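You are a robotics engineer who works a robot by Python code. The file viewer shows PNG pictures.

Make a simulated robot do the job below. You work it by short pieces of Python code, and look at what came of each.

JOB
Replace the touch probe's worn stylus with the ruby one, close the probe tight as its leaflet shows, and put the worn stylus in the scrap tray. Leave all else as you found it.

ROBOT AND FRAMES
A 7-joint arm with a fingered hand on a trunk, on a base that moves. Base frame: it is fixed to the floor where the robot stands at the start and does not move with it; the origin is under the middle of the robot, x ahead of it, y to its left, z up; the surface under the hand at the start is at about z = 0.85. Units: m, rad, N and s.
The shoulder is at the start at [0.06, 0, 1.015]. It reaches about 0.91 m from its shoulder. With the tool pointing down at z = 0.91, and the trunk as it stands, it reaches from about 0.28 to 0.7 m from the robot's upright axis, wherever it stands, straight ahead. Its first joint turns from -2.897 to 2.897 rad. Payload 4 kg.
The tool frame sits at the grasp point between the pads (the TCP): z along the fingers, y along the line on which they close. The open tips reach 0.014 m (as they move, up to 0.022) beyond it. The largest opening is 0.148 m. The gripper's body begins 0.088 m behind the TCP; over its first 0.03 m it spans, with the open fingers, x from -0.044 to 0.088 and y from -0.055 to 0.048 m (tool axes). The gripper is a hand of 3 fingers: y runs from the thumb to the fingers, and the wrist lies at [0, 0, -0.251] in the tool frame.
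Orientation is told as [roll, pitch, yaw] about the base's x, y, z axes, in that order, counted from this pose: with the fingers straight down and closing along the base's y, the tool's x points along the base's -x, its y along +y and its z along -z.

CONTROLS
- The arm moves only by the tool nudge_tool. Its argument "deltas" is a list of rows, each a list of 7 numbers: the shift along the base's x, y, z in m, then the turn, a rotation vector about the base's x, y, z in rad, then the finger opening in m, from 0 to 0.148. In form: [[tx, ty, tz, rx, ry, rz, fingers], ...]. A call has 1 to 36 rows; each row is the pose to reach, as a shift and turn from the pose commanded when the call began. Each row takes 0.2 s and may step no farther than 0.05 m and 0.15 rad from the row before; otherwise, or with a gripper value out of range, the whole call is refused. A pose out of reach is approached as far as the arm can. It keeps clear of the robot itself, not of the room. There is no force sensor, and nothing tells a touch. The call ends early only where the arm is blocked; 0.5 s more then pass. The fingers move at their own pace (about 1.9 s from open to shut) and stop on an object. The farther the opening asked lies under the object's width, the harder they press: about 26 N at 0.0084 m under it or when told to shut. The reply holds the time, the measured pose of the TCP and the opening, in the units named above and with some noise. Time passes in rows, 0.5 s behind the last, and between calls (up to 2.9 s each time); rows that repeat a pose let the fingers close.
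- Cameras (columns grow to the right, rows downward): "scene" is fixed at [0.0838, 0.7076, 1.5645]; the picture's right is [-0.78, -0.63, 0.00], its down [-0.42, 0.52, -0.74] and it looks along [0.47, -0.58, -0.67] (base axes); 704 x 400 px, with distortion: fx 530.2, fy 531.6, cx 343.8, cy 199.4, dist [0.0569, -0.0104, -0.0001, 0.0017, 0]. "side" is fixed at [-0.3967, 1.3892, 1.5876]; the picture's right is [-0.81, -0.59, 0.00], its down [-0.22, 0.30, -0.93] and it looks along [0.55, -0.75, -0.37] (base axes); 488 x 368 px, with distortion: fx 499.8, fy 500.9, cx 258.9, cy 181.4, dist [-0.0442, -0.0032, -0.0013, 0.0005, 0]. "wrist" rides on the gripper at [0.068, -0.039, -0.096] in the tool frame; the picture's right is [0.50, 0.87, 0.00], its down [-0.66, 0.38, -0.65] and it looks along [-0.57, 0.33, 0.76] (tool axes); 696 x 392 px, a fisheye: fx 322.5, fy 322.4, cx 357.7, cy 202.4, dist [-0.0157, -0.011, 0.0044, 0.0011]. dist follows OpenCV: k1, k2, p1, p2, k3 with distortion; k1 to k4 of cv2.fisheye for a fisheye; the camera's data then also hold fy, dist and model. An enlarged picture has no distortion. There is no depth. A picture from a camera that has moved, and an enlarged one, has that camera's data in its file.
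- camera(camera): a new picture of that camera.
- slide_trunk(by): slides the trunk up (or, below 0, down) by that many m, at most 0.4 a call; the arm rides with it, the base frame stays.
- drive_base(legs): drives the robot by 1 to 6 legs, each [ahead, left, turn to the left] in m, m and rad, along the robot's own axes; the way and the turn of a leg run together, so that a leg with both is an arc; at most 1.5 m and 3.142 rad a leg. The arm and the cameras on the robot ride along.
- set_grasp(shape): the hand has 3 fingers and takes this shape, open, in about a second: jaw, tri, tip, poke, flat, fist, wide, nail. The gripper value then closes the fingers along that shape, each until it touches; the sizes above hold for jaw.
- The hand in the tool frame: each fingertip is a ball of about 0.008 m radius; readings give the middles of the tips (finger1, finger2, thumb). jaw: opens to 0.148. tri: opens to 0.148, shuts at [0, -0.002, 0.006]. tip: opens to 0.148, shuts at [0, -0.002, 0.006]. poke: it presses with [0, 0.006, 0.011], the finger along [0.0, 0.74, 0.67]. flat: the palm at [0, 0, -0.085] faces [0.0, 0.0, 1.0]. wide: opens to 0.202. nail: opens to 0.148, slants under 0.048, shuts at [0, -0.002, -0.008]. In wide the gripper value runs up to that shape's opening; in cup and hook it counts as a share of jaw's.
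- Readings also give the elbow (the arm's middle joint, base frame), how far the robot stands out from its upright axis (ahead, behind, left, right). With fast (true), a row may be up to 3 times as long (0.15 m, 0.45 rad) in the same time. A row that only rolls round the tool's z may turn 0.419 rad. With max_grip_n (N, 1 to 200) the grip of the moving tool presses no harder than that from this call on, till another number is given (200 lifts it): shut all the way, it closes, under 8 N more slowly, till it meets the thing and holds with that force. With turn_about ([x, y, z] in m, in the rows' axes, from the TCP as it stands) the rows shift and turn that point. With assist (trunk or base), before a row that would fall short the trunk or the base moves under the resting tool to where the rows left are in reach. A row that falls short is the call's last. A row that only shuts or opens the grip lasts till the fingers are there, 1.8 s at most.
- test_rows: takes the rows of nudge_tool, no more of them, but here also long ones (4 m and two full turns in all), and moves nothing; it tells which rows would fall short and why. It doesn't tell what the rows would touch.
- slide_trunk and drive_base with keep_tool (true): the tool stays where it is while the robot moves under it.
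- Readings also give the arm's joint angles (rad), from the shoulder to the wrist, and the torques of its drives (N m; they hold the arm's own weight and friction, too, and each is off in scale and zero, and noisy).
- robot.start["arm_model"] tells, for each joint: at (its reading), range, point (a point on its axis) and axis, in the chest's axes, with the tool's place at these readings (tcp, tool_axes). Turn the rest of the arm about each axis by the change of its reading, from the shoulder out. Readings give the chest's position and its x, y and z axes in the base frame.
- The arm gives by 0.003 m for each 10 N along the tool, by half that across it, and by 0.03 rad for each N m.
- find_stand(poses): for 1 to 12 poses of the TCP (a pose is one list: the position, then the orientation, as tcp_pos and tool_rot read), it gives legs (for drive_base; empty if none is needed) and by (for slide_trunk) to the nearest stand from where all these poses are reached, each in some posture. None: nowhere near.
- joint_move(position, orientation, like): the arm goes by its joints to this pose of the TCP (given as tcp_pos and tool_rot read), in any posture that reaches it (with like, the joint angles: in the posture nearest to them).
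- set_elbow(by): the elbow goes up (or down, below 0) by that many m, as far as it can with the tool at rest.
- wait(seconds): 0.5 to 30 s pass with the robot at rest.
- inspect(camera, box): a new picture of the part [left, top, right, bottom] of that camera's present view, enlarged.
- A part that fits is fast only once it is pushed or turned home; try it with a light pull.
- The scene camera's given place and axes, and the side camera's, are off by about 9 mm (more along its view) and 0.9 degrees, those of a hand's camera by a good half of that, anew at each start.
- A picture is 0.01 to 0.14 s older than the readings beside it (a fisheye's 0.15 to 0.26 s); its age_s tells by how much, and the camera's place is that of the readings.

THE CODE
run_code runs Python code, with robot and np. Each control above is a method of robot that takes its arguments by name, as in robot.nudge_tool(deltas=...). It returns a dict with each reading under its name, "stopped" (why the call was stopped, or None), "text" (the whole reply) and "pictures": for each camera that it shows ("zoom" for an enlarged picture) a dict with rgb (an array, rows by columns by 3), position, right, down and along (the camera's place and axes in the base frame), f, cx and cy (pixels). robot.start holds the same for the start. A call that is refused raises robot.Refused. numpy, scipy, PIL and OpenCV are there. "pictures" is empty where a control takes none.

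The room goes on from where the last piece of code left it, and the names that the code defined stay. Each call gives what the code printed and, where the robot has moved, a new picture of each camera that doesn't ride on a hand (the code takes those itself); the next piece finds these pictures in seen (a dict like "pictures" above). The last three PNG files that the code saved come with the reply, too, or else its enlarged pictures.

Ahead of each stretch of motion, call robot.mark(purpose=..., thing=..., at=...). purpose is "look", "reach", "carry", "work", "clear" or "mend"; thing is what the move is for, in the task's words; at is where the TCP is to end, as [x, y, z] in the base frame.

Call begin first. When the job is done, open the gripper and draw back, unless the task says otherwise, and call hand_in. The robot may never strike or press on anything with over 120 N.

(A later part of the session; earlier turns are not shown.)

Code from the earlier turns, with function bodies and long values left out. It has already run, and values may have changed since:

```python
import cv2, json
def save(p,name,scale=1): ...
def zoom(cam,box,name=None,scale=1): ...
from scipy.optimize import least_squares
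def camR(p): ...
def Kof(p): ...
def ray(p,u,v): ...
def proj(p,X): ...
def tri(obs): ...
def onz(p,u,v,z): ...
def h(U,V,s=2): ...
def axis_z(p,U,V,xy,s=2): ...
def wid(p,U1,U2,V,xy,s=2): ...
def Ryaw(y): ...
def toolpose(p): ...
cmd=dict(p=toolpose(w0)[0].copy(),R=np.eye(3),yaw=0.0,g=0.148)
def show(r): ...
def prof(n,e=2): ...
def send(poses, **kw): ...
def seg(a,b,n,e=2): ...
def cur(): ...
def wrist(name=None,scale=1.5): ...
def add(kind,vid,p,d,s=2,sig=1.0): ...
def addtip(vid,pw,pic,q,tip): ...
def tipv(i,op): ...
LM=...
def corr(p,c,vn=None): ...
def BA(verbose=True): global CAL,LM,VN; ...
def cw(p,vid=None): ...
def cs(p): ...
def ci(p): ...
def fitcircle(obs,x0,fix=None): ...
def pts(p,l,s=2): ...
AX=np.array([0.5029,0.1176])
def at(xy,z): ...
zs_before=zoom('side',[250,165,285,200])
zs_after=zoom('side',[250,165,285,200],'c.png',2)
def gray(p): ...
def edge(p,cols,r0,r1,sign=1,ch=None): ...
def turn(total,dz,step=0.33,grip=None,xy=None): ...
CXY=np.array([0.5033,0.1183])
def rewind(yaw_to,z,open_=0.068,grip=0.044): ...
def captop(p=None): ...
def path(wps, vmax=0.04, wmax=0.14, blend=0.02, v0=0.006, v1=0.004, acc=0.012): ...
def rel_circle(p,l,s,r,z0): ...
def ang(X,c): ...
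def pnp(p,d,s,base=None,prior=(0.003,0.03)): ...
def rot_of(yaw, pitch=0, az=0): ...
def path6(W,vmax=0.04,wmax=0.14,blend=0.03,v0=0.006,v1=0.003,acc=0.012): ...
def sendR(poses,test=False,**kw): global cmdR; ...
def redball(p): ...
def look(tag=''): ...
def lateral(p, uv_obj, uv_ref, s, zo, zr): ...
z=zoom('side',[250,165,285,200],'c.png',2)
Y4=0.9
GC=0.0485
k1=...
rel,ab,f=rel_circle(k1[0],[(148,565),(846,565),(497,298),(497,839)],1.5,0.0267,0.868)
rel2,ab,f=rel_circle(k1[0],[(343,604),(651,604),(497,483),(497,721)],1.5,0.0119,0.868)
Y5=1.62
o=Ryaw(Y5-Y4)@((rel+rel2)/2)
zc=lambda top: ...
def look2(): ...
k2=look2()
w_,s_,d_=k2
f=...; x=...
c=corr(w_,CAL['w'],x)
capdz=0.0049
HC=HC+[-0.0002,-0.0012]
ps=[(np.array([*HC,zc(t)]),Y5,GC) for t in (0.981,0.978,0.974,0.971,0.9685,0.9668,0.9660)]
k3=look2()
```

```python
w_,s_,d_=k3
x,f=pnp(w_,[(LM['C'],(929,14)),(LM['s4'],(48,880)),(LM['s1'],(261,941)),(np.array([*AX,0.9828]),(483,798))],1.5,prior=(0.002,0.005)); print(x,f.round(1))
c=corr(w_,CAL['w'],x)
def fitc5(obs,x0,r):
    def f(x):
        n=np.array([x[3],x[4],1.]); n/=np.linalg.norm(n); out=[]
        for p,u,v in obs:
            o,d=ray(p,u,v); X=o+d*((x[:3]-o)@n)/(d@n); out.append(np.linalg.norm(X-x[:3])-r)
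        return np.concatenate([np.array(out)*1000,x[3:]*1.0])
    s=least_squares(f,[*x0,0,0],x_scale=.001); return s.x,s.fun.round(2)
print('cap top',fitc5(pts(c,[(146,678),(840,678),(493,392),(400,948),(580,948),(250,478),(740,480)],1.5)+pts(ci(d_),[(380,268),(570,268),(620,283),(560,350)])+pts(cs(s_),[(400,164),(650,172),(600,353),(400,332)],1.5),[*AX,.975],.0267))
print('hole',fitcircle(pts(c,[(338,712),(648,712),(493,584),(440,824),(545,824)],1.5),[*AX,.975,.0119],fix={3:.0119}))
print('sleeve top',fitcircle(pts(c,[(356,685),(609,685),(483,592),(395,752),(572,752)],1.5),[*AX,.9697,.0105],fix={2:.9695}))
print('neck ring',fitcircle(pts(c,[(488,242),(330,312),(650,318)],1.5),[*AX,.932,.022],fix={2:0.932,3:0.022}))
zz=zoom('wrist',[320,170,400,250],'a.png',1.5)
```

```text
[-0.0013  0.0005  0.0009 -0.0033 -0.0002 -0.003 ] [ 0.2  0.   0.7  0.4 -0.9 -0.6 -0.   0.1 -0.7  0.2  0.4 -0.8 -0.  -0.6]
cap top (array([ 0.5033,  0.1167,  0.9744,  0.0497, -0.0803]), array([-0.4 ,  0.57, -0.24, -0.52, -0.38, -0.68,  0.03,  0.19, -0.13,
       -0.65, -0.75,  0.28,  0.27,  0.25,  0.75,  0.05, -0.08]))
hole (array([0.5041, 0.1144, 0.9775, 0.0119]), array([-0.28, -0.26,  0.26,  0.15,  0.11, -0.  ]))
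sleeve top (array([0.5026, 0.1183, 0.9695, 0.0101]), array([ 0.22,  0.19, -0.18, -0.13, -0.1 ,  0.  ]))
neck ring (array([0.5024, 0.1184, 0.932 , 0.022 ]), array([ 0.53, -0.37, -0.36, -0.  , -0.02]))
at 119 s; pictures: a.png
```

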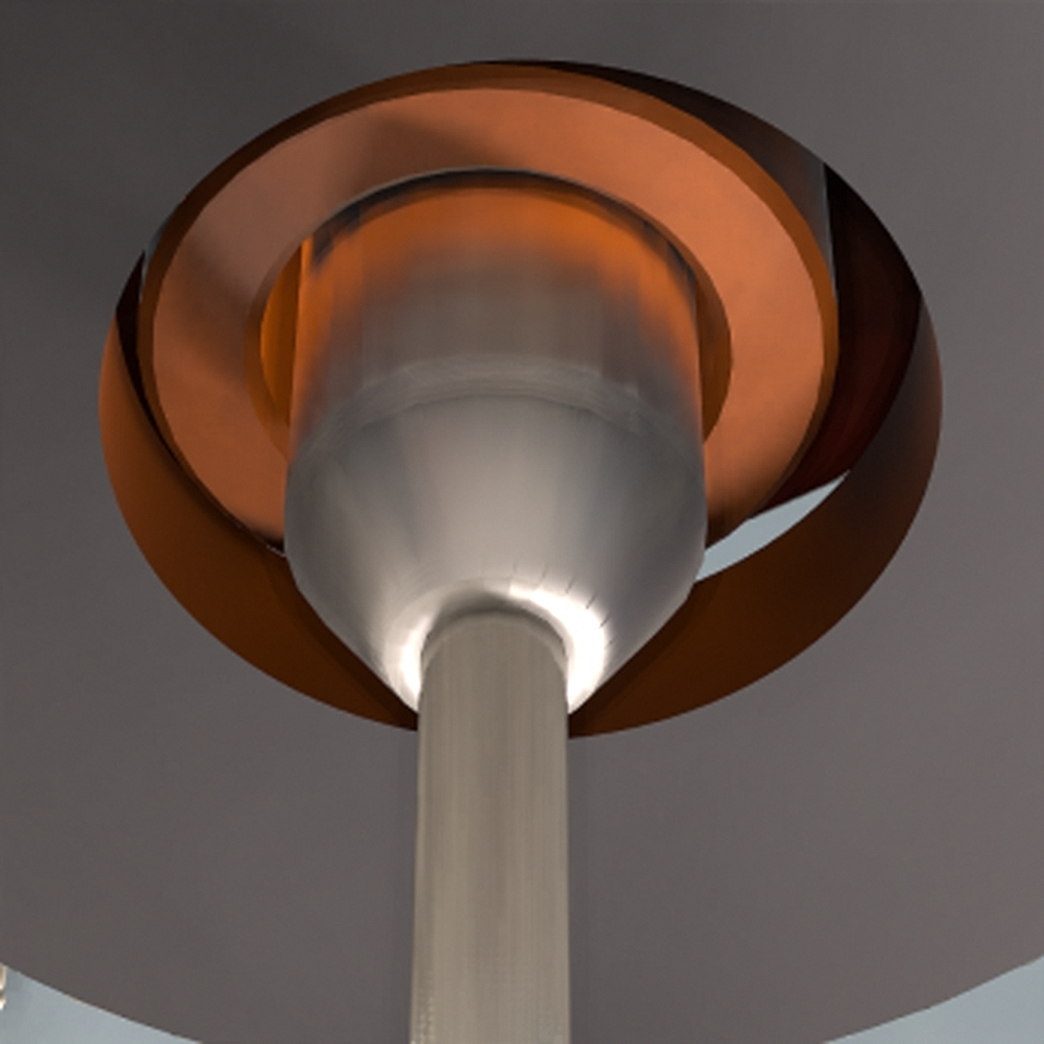

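```python
robot.mark(purpose='mend',thing="probe's cap, caught on the sleeve's edge",at=[0.503,0.118,0.971])
HCn=HC+[-0.0002,0.0011]
ps=[(np.array([*HC,0.966]),Y5,GC),(np.array([*HC,0.970]),Y5,GC),(np.array([*HCn,0.9715]),Y5,GC),(np.array([*HCn,0.9715]),Y5,GC)]
r=send(ps); HC=HCn
k4=look2()
```

```text
{'stopped': None, 'clock': 120.6, 'tcp_pos': [0.5012, 0.1164, 0.9713], 'tool_rot': [-0.001, 0.003, 1.619], 'opening': 0.0502, 'fingertips': [[0.0297, 0.0165, 0.0042], [-0.0292, 0.0163, 0.0062], [0.0001, -0.0321, 0.0054]], 'joint angles': [0.194, 0.389, 0.585, 1.646, -0.232, 1.176, -2.744], 'joint torques': [-0.09, -16.82, 1.97, -6.24, 0.02, -0.1, 0.04]}
at 121 s; pictures: scene, side, a.png, b.png, c.png
```

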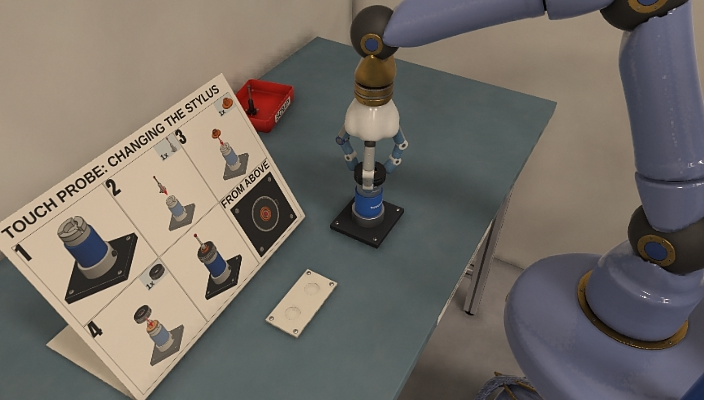

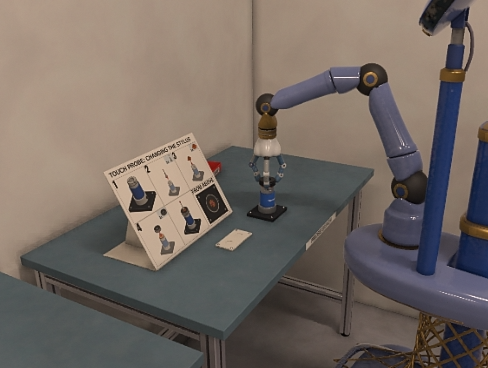

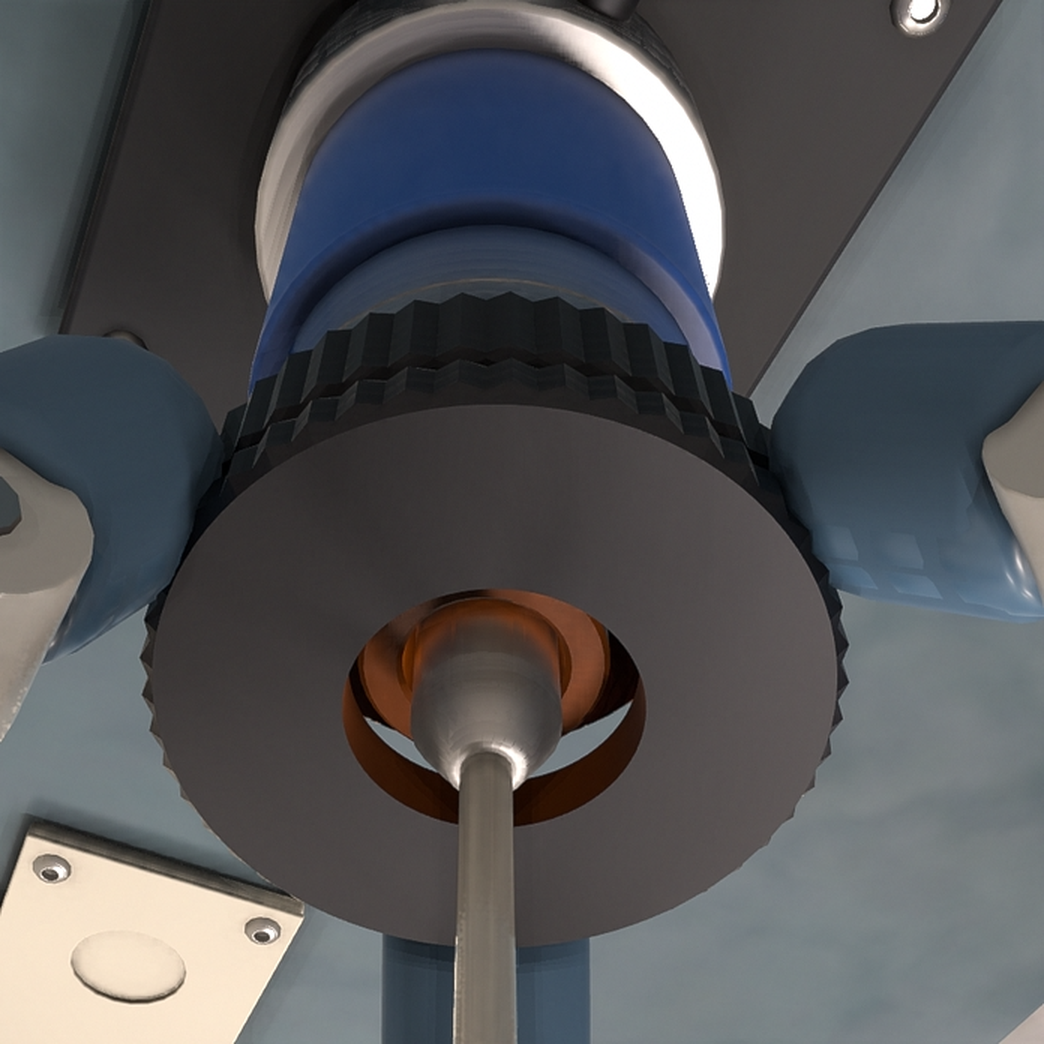

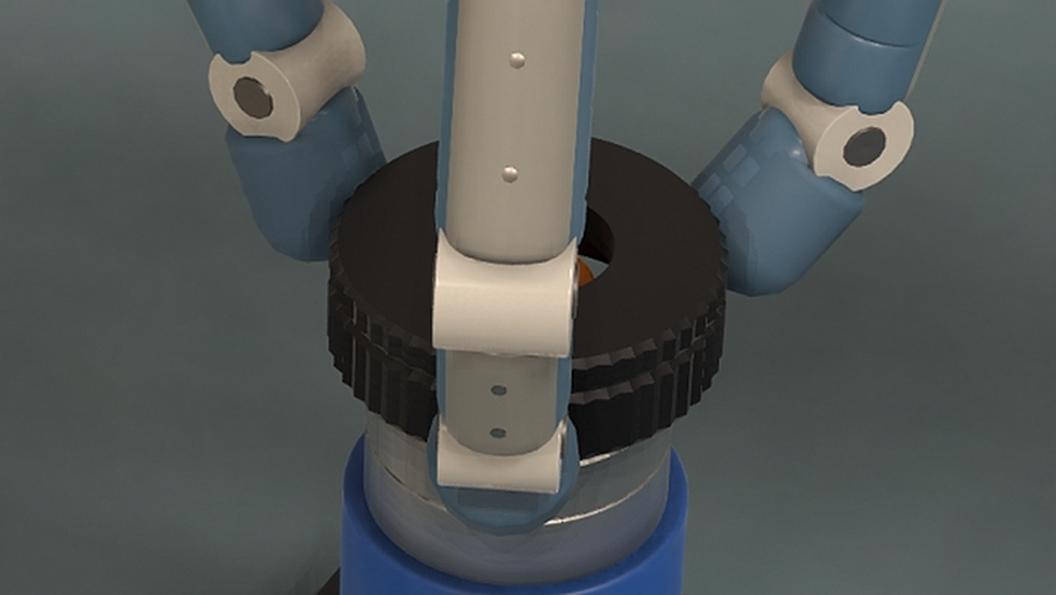

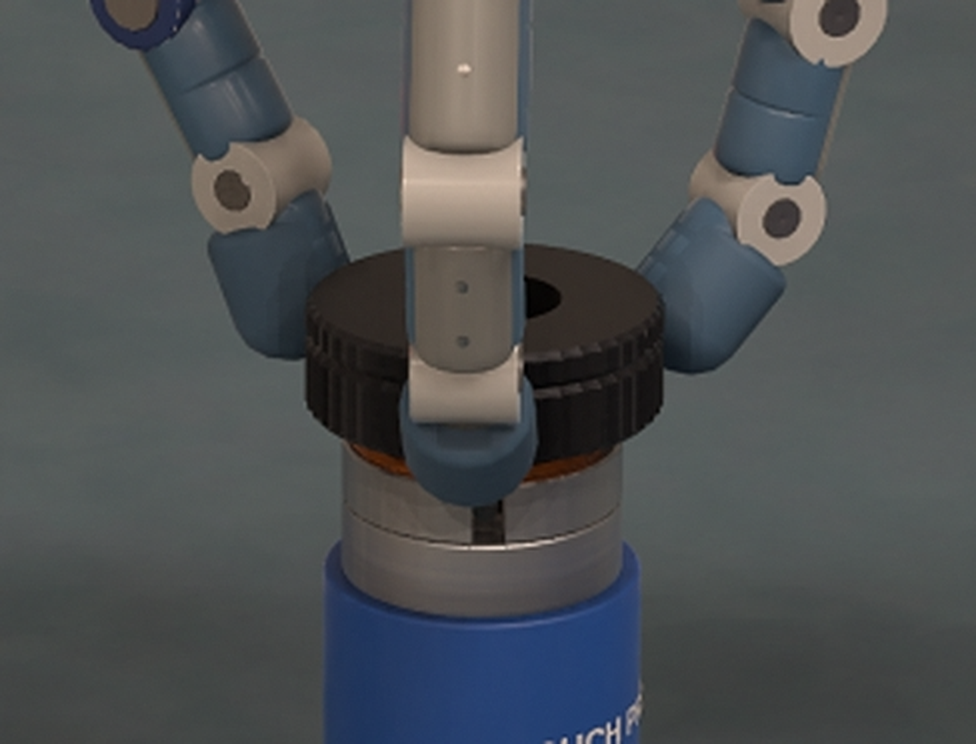

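```python
w_,s_,d_=k4
x,f=pnp(w_,[(LM['C'],(920,8)),(LM['s4'],(51,868)),(LM['s1'],(262,930)),(np.array([*AX,0.9828]),(486,765))],1.5,prior=(0.002,0.005)); print(x,f.round(1))
c=corr(w_,CAL['w'],x)
def subedge(p,pts_,s=1.5,rad=5):
    # snap clicked points to the strongest edge nearby, across the outline
    g=cv2.GaussianBlur(p['rgb'].astype(np.float32),(0,0),0.8); P_=np.array([h(*q,s) for q in pts_]); return P_
def snap(p,X0,n,r,angs,rad=4):
    from scipy.ndimage import map_coordinates as mc
    im=cv2.GaussianBlur(p['rgb'].astype(np.float32),(0,0),0.9); n=np.array(n)/np.linalg.norm(n); e1=np.cross([0,1,0],n); e1/=np.linalg.norm(e1); e2=np.cross(n,e1); out=[]
    for a in np.radians(angs):
        d=np.cos(a)*e1+np.sin(a)*e2; u=proj(p,[X0+d*r,X0+d*(r+.001)]); t_=proj(p,[X0+(np.cos(a+.01)*e1+np.sin(a+.01)*e2)*r])[0]-u[0]; nn=np.array([t_[1],-t_[0]]); nn/=np.linalg.norm(nn)
        ts=np.arange(-rad,rad+.01,.25); Q_=u[0]+ts[:,None]*nn
        v=np.stack([mc(im[...,k],[Q_[:,1],Q_[:,0]],order=1) for k in range(3)],1); gd=np.linalg.norm(np.gradient(v,axis=0),axis=1); gd=np.convolve(gd,np.ones(5)/5,'same'); i=np.argmax(gd); out.append((p,*Q_[i]))
    return out
obs=pts(c,[(152,672),(837,672),(494,404),(420,941),(570,941),(255,488),(735,488)],1.5)+pts(ci(d_),[(380,251),(570,251),(620,267),(560,350)])+pts(cs(s_),[(400,153),(650,162),(600,352),(400,331)],1.5)
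X,f=fitc5(obs,[*AX,.976],.0267); print('cap top',X,f)
o2=snap(c,X[:3],[X[3],X[4],1],.0267,[60,75,90,105,140,155,170,185,260,280,300,320,340])+snap(ci(d_),X[:3],[X[3],X[4],1],.0267,[250,265,280,340,350],3)+snap(cs(s_),X[:3],[X[3],X[4],1],.0267,[255,270,280,345,355],3)
X2,f=fitc5(o2,X[:3],.0267); print('cap top snapped',X2,f)
print('hole',fitcircle(pts(c,[(343,710),(647,710),(494,589),(440,819),(550,819)],1.5),[*AX,.976,.0119],fix={2:X2[2]}))
print('sleeve top',fitcircle(pts(c,[(361,655),(610,655),(400,727),(572,727)],1.5),[*AX,.9697,.0105],fix={2:.9695,3:0.0103}))
print('sleeve bore',fitcircle(pts(c,[(402,660),(572,660),(486,596)],1.5),[*AX,.9697,.007],fix={2:.9695}))
print('neck ring',fitcircle(pts(c,[(488,225),(330,296),(650,298)],1.5),[*AX,.932,.022],fix={2:0.932,3:0.022}))
```

```text
[-0.0013 -0.0005  0.0017  0.0009 -0.0025 -0.0044] [ 0.2 -0.   0.5  1.  -1.  -1.   0.1  0.  -0.7 -0.2  0.9  0.2 -0.6 -0.9]
cap top [ 0.5024  0.1178  0.9766  0.0147 -0.0396] [-0.1   0.56  0.16 -0.2   0.13 -0.28  0.    0.18 -0.03 -0.14  0.01  0.07
 -0.21 -0.48  0.5   0.01 -0.04]
cap top snapped [ 0.5024  0.1175  0.9768  0.0298 -0.0373] [ 0.05  0.77 -0.13 -0.19 -0.17 -0.13 -0.02  0.1   0.19  0.05  0.01 -0.04
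 -0.01  0.06  0.12 -0.   -0.05  0.03  0.03  0.01 -0.04 -0.19 -0.14  0.03
 -0.04]
hole (array([0.5022, 0.1175, 0.9768, 0.0122]), array([-0.14, -0.15,  0.15,  0.06,  0.08,  0.  ]))
sleeve top (array([0.5027, 0.118 , 0.9695, 0.0103]), array([ 0.06,  0.04, -0.01,  0.02,  0.  ,  0.01]))
sleeve bore (array([0.5024, 0.1183, 0.9695, 0.0071]), array([-0.,  0., -0.,  0.]))
neck ring (array([0.5025, 0.118 , 0.932 , 0.022 ]), array([ 0.36, -0.26, -0.26, -0.  , -0.02]))
at 121 s; pictures: none, as the robot has not moved
```

```python
robot.mark(purpose='carry',thing="probe's cap onto the thread",at=[0.503,0.118,0.962])
HC=HC+[0.0004,0.0003]
def captop2(p=None):
    if p is None: p=zoom('side',[250,165,285,200],'c.png',2)
    return [round(float(edge(p,c,110,172,-1)),2) for c in [(270,280),(280,290),(290,300)]]
t0=captop2(k4[2]); print(t0)
r=send([(np.array([*HC,z]),Y5,GC) for z in (0.9705,0.9688,0.9672)])
t1=captop2(); print(t1)
if t1[1]-t0[1]>9.5:
    r=send([(np.array([*HC,z]),Y5,GC) for z in (0.9655,0.9638,0.9625)])
    print(captop2())
k5=look2()
```

```text
[122.63, 124.25, 126.52]
{'stopped': None, 'clock': 121.7, 'tcp_pos': [0.5036, 0.117, 0.9673], 'tool_rot': [0.0, 0.003, 1.619], 'opening': 0.0506, 'fingertips': [[0.0297, 0.0165, 0.0042], [-0.0292, 0.0163, 0.0062], [0.0001, -0.0321, 0.0054]], 'joint angles': [0.192, 0.394, 0.583, 1.653, -0.236, 1.164, -2.74], 'joint torques': [-0.21, -17.8, 2.19, -6.62, 0.04, -0.04, -0.02]}
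[136.76, 138.53, 140.87]
{'stopped': None, 'clock': 122.8, 'tcp_pos': [0.5035, 0.1163, 0.9641], 'tool_rot': [0.0, 0.003, 1.619], 'opening': 0.0506, 'fingertips': [[0.0292, 0.0168, 0.0053], [-0.0285, 0.0166, 0.0061], [0.0001, -0.0321, 0.0054]], 'joint angles': [0.19, 0.4, 0.581, 1.66, -0.241, 1.154, -2.738], 'joint torques': [-0.26, -18.0, 2.03, -7.29, -0.05, -0.42, 0.03]}
[148.47, 150.23, 152.76]
at 123 s; pictures: scene, side, a.png, b.png, c.png
```

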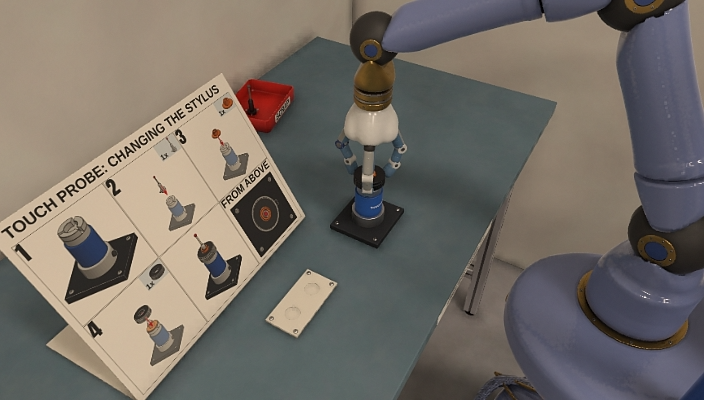

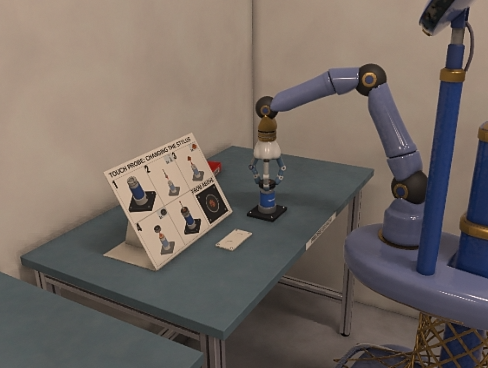

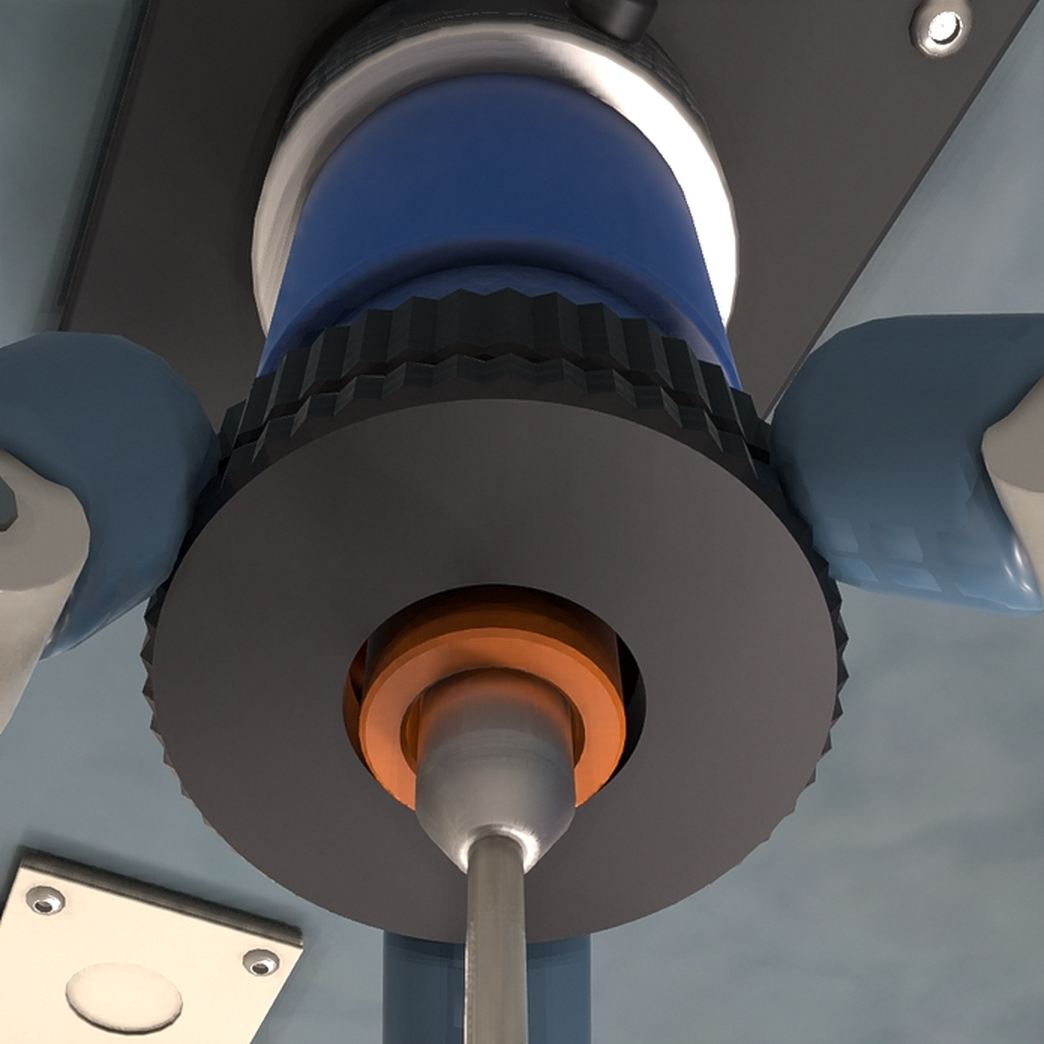

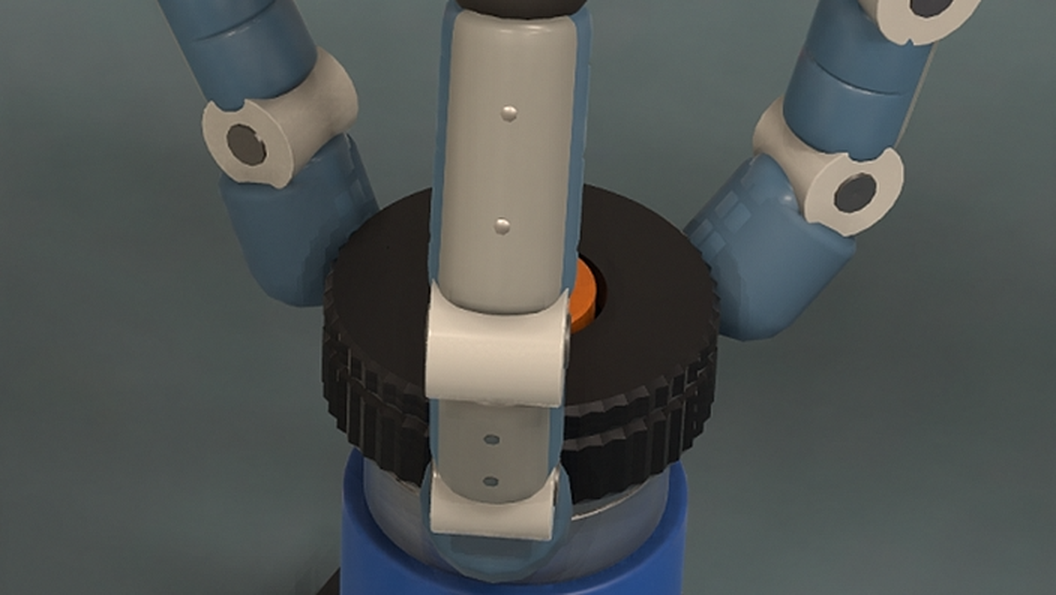

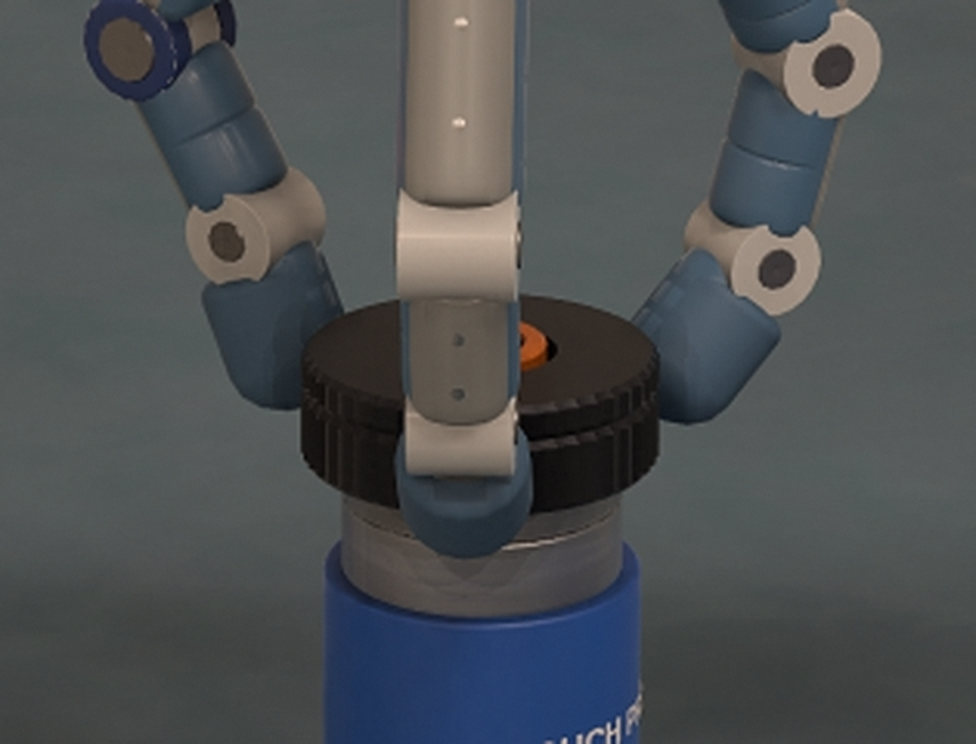

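```python
robot.mark(purpose='work',thing="screw the probe's cap on",at=[0.503,0.118,0.959])
ps=[(np.array([*HC,0.9610]),Y5,GC),(np.array([*HC,0.9598]),Y5,GC)]
y=Y5
for i,dy in enumerate([0.08,0.15,0.22,0.28]+[0.33]*6+[0.16,0.05]):
    y-=dy; s=(Y5-y)/2.92; ps.append((np.array([*(HC+(CXY-HC)*s),0.9598-0.0005*s]),y,GC))
r=send(ps)
k6=look2(); print(captop2(k6[2]))
```

```text
{'stopped': None, 'clock': 125.9, 'tcp_pos': [0.5024, 0.1167, 0.9619], 'tool_rot': [0.001, 0.002, -1.297], 'opening': 0.0507, 'fingertips': [[0.0284, 0.0161, 0.0054], [-0.0291, 0.0162, 0.0062], [0.0007, -0.0327, 0.0054]], 'joint angles': [-0.204, 0.351, 0.068, 1.665, -0.024, 1.126, 0.003], 'joint torques': [-1.51, -16.36, 1.6, -5.89, 0.87, -0.54, 0.0]}
[150.75, 152.61, 155.1]
at 126 s; pictures: scene, side, a.png, b.png, c.png
```

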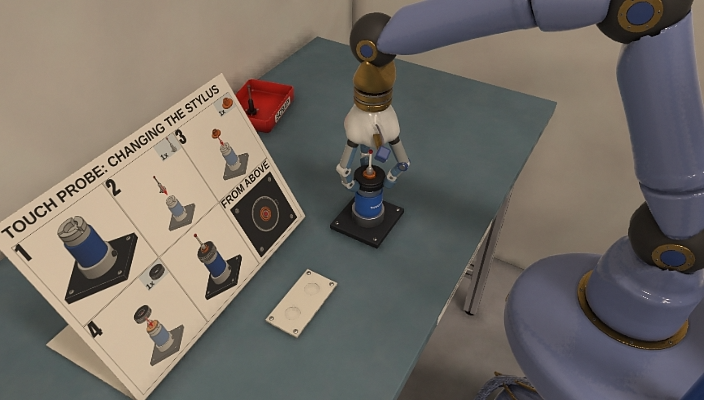

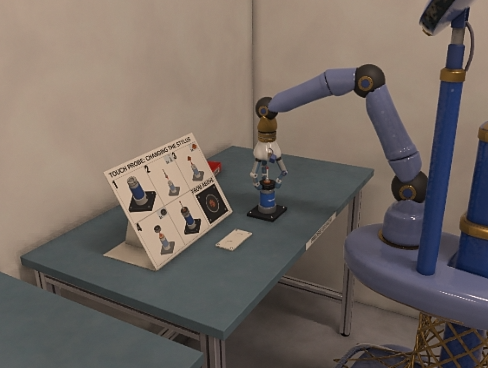

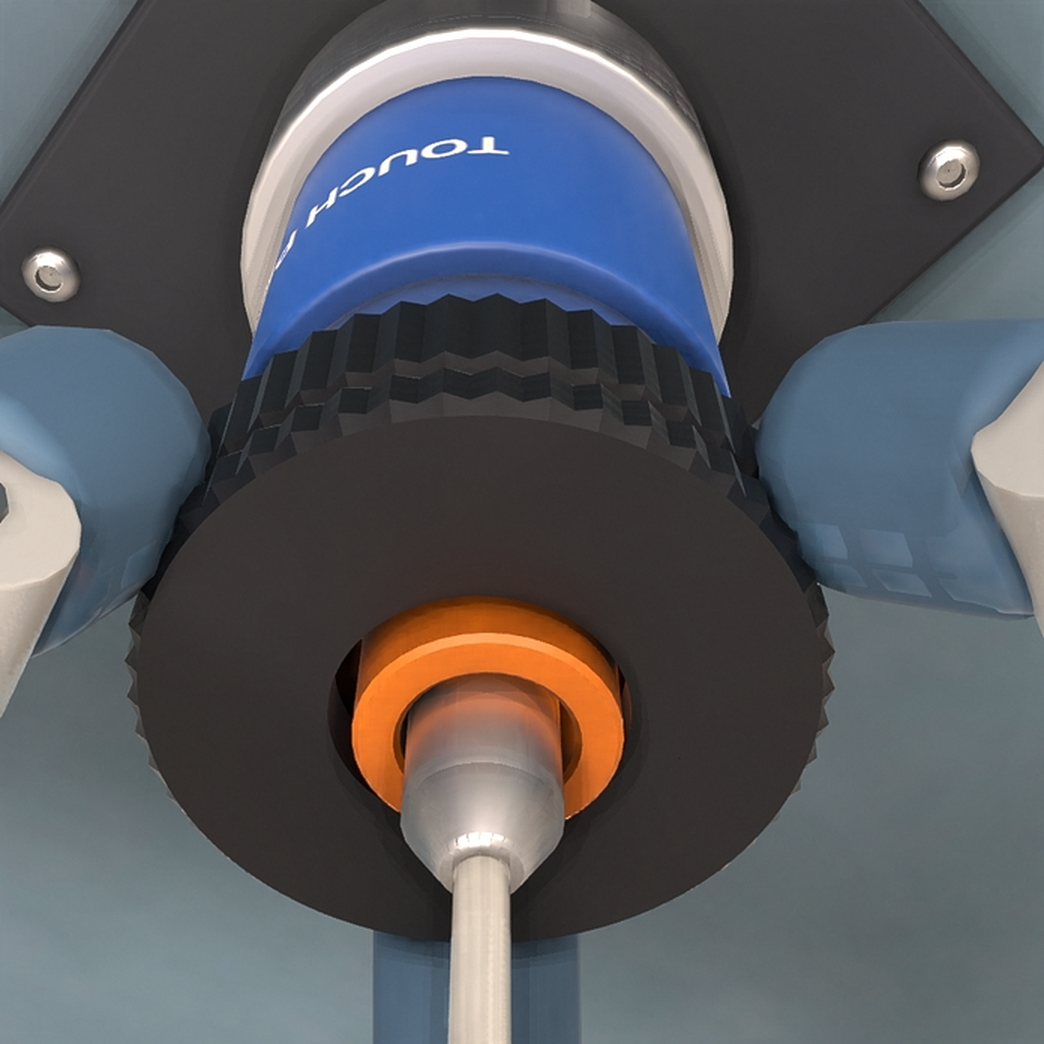

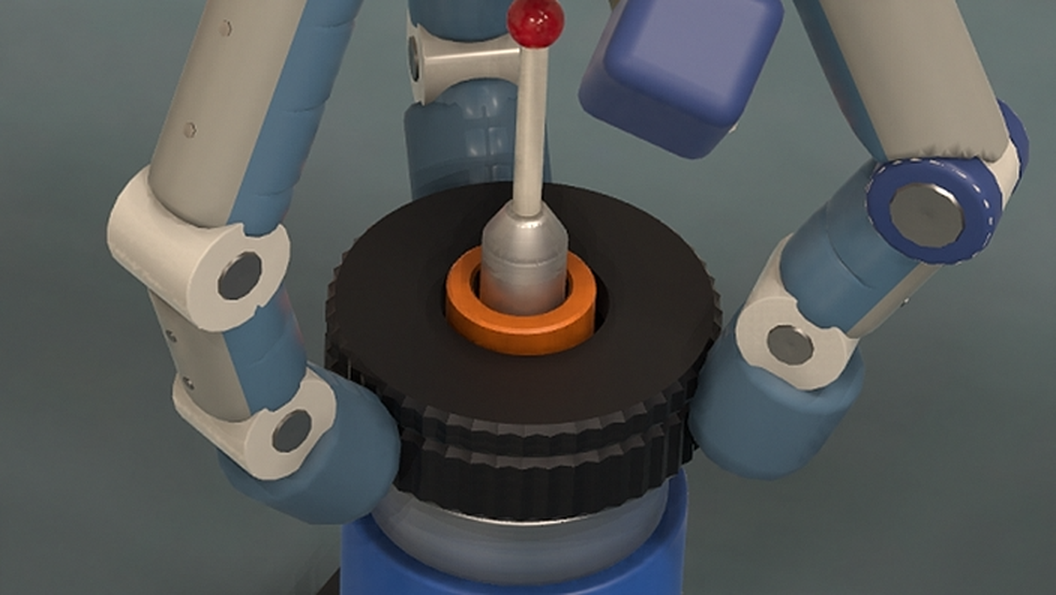

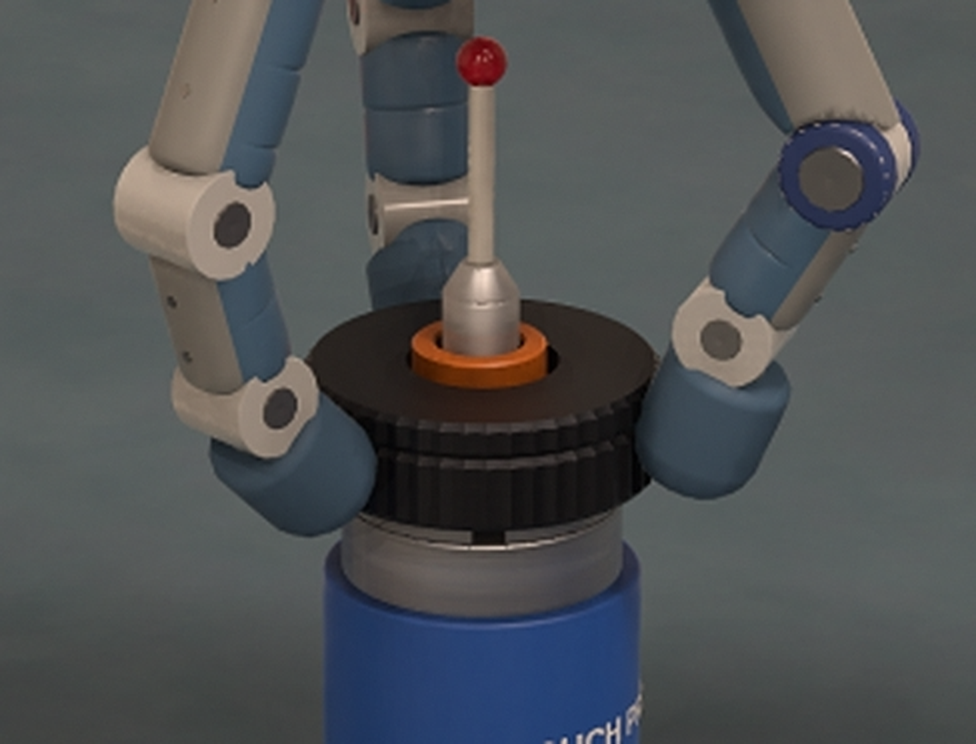

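```python
def left(t): return (163.05-t[1])/0.465
r=send(turn(-2.95,0.0008)); t=captop2(); print(t,'rad left',left(t))
for k in range(2):
    top=0.9625+left(t)/(2*np.pi)*0.001
    r=send(rewind(1.62,top-0.0032))
    r=send(turn(-5.87,-0.0010,step=0.36)); tn=captop2(); print(tn,'rad left',left(tn))
    ok=abs((left(t)-left(tn))-5.87)<1.0; t=tn
    if not ok: break
```

```text
{'stopped': None, 'clock': 128.2, 'tcp_pos': [0.5029, 0.1172, 0.9615], 'tool_rot': [-0.003, 0.003, 2.032], 'opening': 0.0507, 'fingertips': [[0.0292, 0.0162, 0.0056], [-0.0287, 0.0176, 0.0056], [-0.0001, -0.032, 0.0055]], 'joint angles': [-0.6, 0.379, -0.436, 1.665, 0.169, 1.134, 2.801], 'joint torques': [-0.89, -17.67, -1.25, -6.71, 0.47, -0.44, 0.04]}
[152.08, 117.09, 117.51] rad left 98.83870967741937
{'stopped': None, 'clock': 133.8, 'tcp_pos': [0.5027, 0.1168, 0.9776], 'tool_rot': [0.0, 0.004, 1.62], 'opening': 0.0424, 'fingertips': [[0.0257, 0.0139, 0.0062], [-0.0241, 0.014, 0.0051], [0.0002, -0.0269, 0.0046]], 'joint angles': [0.173, 0.382, 0.562, 1.634, -0.218, 1.189, -2.751], 'joint torques': [-0.16, -13.99, 2.17, -5.3, 0.23, -0.26, -0.03]}
{'stopped': None, 'clock': 138.0, 'tcp_pos': [0.5021, 0.118, 0.9762], 'tool_rot': [0.002, -0.002, 2.03], 'opening': 0.043, 'fingertips': [[0.0256, 0.0152, 0.0056], [-0.0245, 0.0137, 0.006], [0.0001, -0.0303, 0.0061]], 'joint angles': [-0.609, 0.37, -0.452, 1.63, 0.171, 1.183, 2.801], 'joint torques': [-0.24, -13.85, -0.62, -5.46, 0.61, -0.44, 0.06]}
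[127.07, 159.86, 164.22] rad left 6.860215053763436
at 138 s; pictures: scene, side, c.png
```

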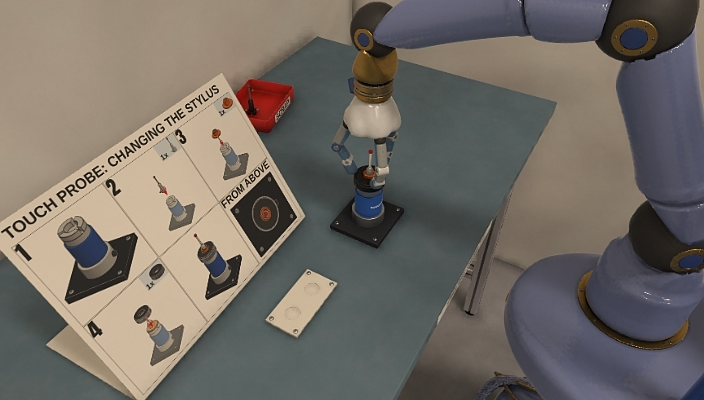

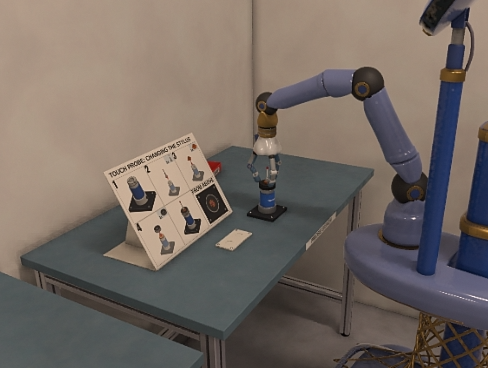

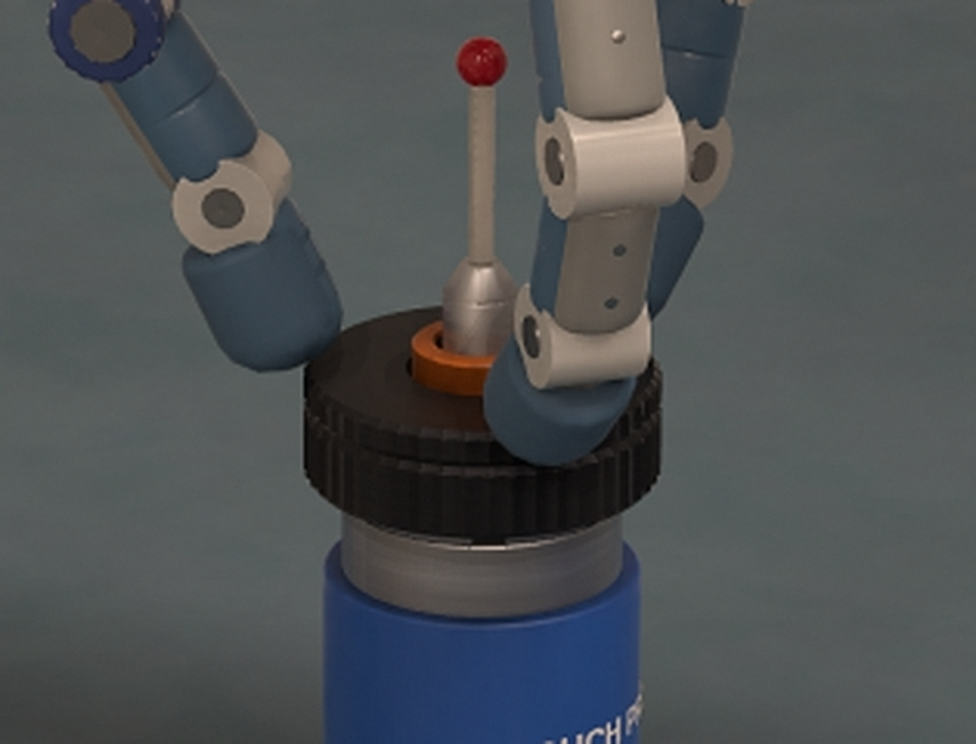

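```python
def capleft(p): return [round(float(edge(p,c,145,175,-1)),2) for c in [(185,195),(195,205)]],[round(float(edge(p,c,255,282,1)),2) for c in [(200,215),(215,235)]]
zn=zoom('side',[250,165,285,200],'a.png',2)
print('tight',capleft(zs_before)); print('now',capleft(zn)); print('22.25',capleft(k6[2])); print('3.07',capleft(zs_after))
z=zoom('scene',[348,150,392,198],'b.png',1.5); z=zoom('wrist',[260,60,470,270],'c.png',1.5)
```

```text
tight ([164.61, 162.26], [273.33, 275.32])
now ([157.84, 155.52], [266.38, 271.89])
22.25 ([154.86, 151.78], [262.88, 271.84])
3.07 ([163.17, 160.79], [271.83, 273.9])
at 138 s; pictures: a.png, b.png, c.png
```

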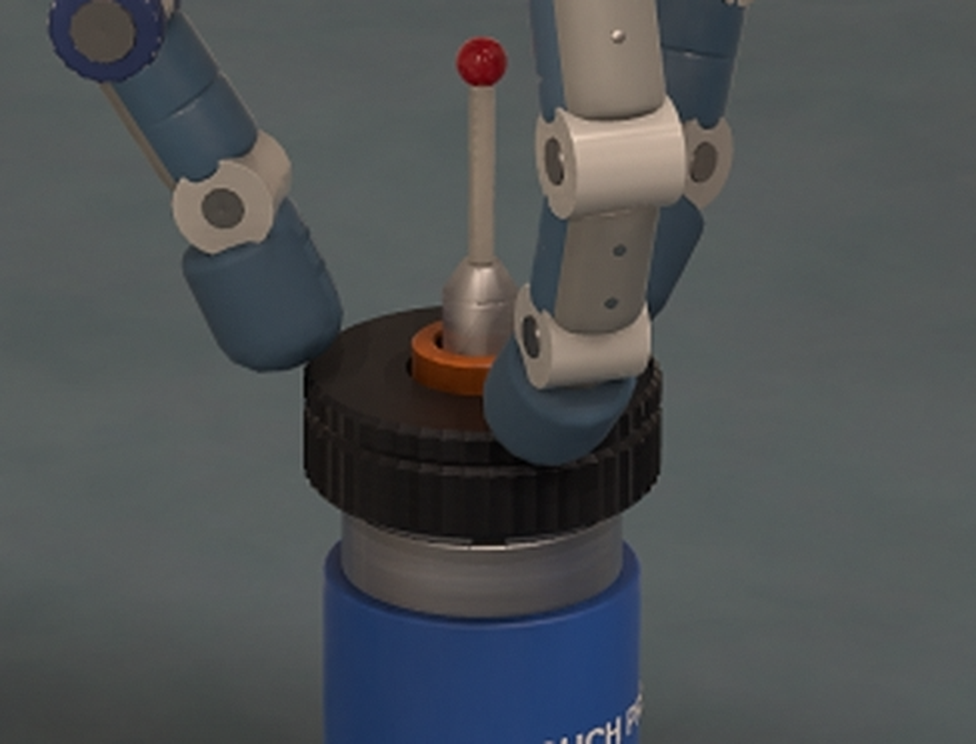

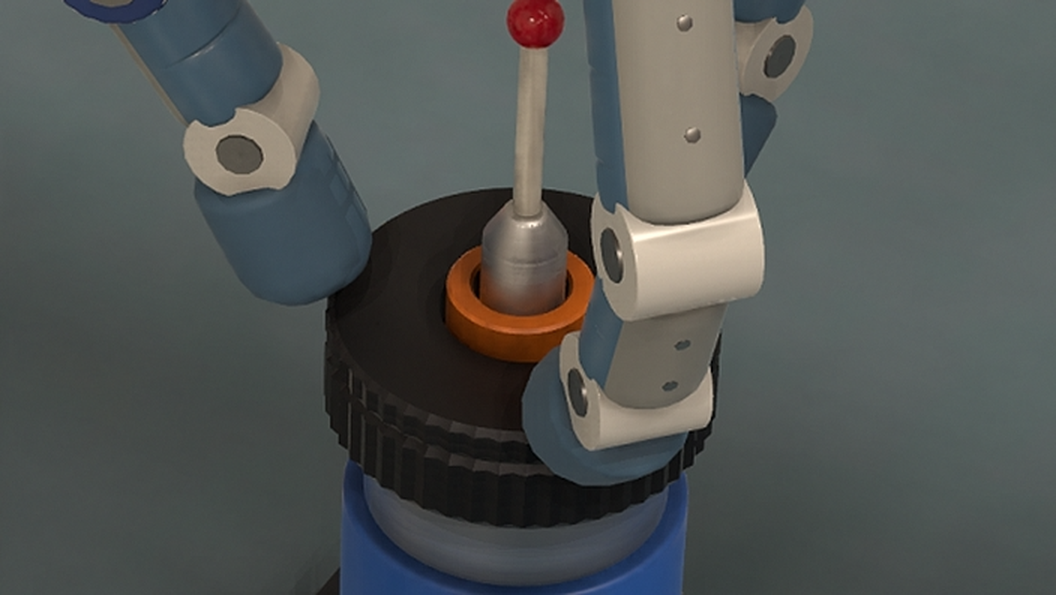

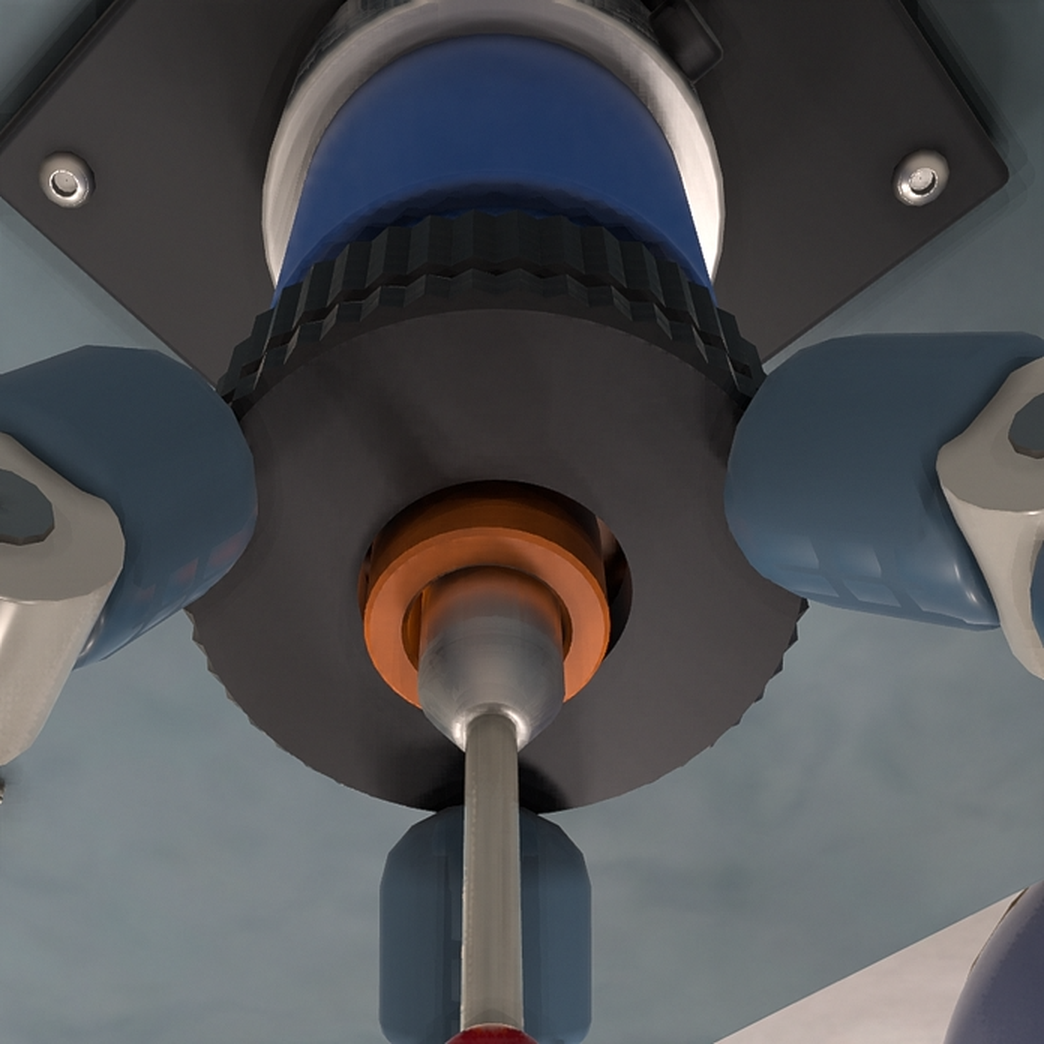

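```python
def leftrad():
    p=zoom('side',[250,165,285,200],'c.png',2); a=capleft(p)[0]; return (164.61-a[0])/0.465,(162.26-a[1])/0.465
def regrip(z,yaw_to=1.62,open_=0.069,grip=0.044):
    a=cur(); g=np.array([*CXY,z])
    n=int(np.ceil(abs(yaw_to-a[1])/0.41))+1
    return [(a[0],a[1],open_)]+seg((a[0],a[1],open_),(g,yaw_to,open_),n,1)+[(g,yaw_to,grip)]
robot.mark(purpose='work',thing="screw the probe's cap on (new grip on its rim)",at=[0.503,0.118,0.961])
r=send(regrip(0.9616))
if 0.049<r['opening']<0.055:
    r=send(turn(-5.87,-0.0010,step=0.36)); L_=leftrad(); print('rad left',L_)
    if abs(L_[0]-8.6)<1.2:
        r=send(regrip(0.9606))
        r=send(turn(-5.87,-0.0010,step=0.36)); L_=leftrad(); print('rad left',L_)
```

```text
{'stopped': None, 'clock': 143.9, 'tcp_pos': [0.503, 0.1167, 0.9629], 'tool_rot': [0.003, 0.003, 1.614], 'opening': 0.0522, 'fingertips': [[0.0287, 0.0174, 0.0057], [-0.0273, 0.0158, 0.0055], [-0.0002, -0.0312, 0.0051]], 'joint angles': [0.178, 0.401, 0.569, 1.658, -0.234, 1.154, -2.735], 'joint torques': [-1.13, -20.42, 3.66, -7.36, 0.46, -0.11, -0.02]}
{'stopped': None, 'clock': 148.2, 'tcp_pos': [0.5022, 0.1173, 0.9617], 'tool_rot': [-0.003, -0.001, 2.034], 'opening': 0.0513, 'fingertips': [[0.0287, 0.0174, 0.0057], [-0.0271, 0.0176, 0.0046], [-0.0002, -0.0312, 0.0051]], 'joint angles': [-0.6, 0.379, -0.438, 1.663, 0.175, 1.136, 2.794], 'joint torques': [-0.23, -19.31, -1.37, -7.3, 0.41, -0.29, 0.0]}
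rad left (8.408602150537687, 8.580645161290281)
{'stopped': None, 'clock': 154.1, 'tcp_pos': [0.5032, 0.118, 0.9633], 'tool_rot': [0.005, 0.001, 1.616], 'opening': 0.0533, 'fingertips': [[0.03, 0.0183, 0.0055], [-0.0268, 0.0142, 0.0036], [-0.0003, -0.0327, 0.0038]], 'joint angles': [0.161, 0.4, 0.545, 1.658, -0.222, 1.15, -2.747], 'joint torques': [0.41, -17.79, 1.13, -7.13, -0.35, -0.14, 0.04]}
{'stopped': None, 'clock': 158.2, 'tcp_pos': [0.5022, 0.1166, 0.9598], 'tool_rot': [0.005, 0.001, 2.03], 'opening': 0.0532, 'fingertips': [[0.0297, 0.0164, 0.0058], [-0.0277, 0.0151, 0.0047], [-0.0003, -0.0327, 0.0038]], 'joint angles': [-0.621, 0.386, -0.464, 1.662, 0.182, 1.141, 2.793], 'joint torques': [-0.6, -17.96, -0.43, -7.55, 0.74, -0.3, 0.0]}
rad left (2.752688172043013, 2.8602150537634063)
at 158 s; pictures: scene, side, c.png
```

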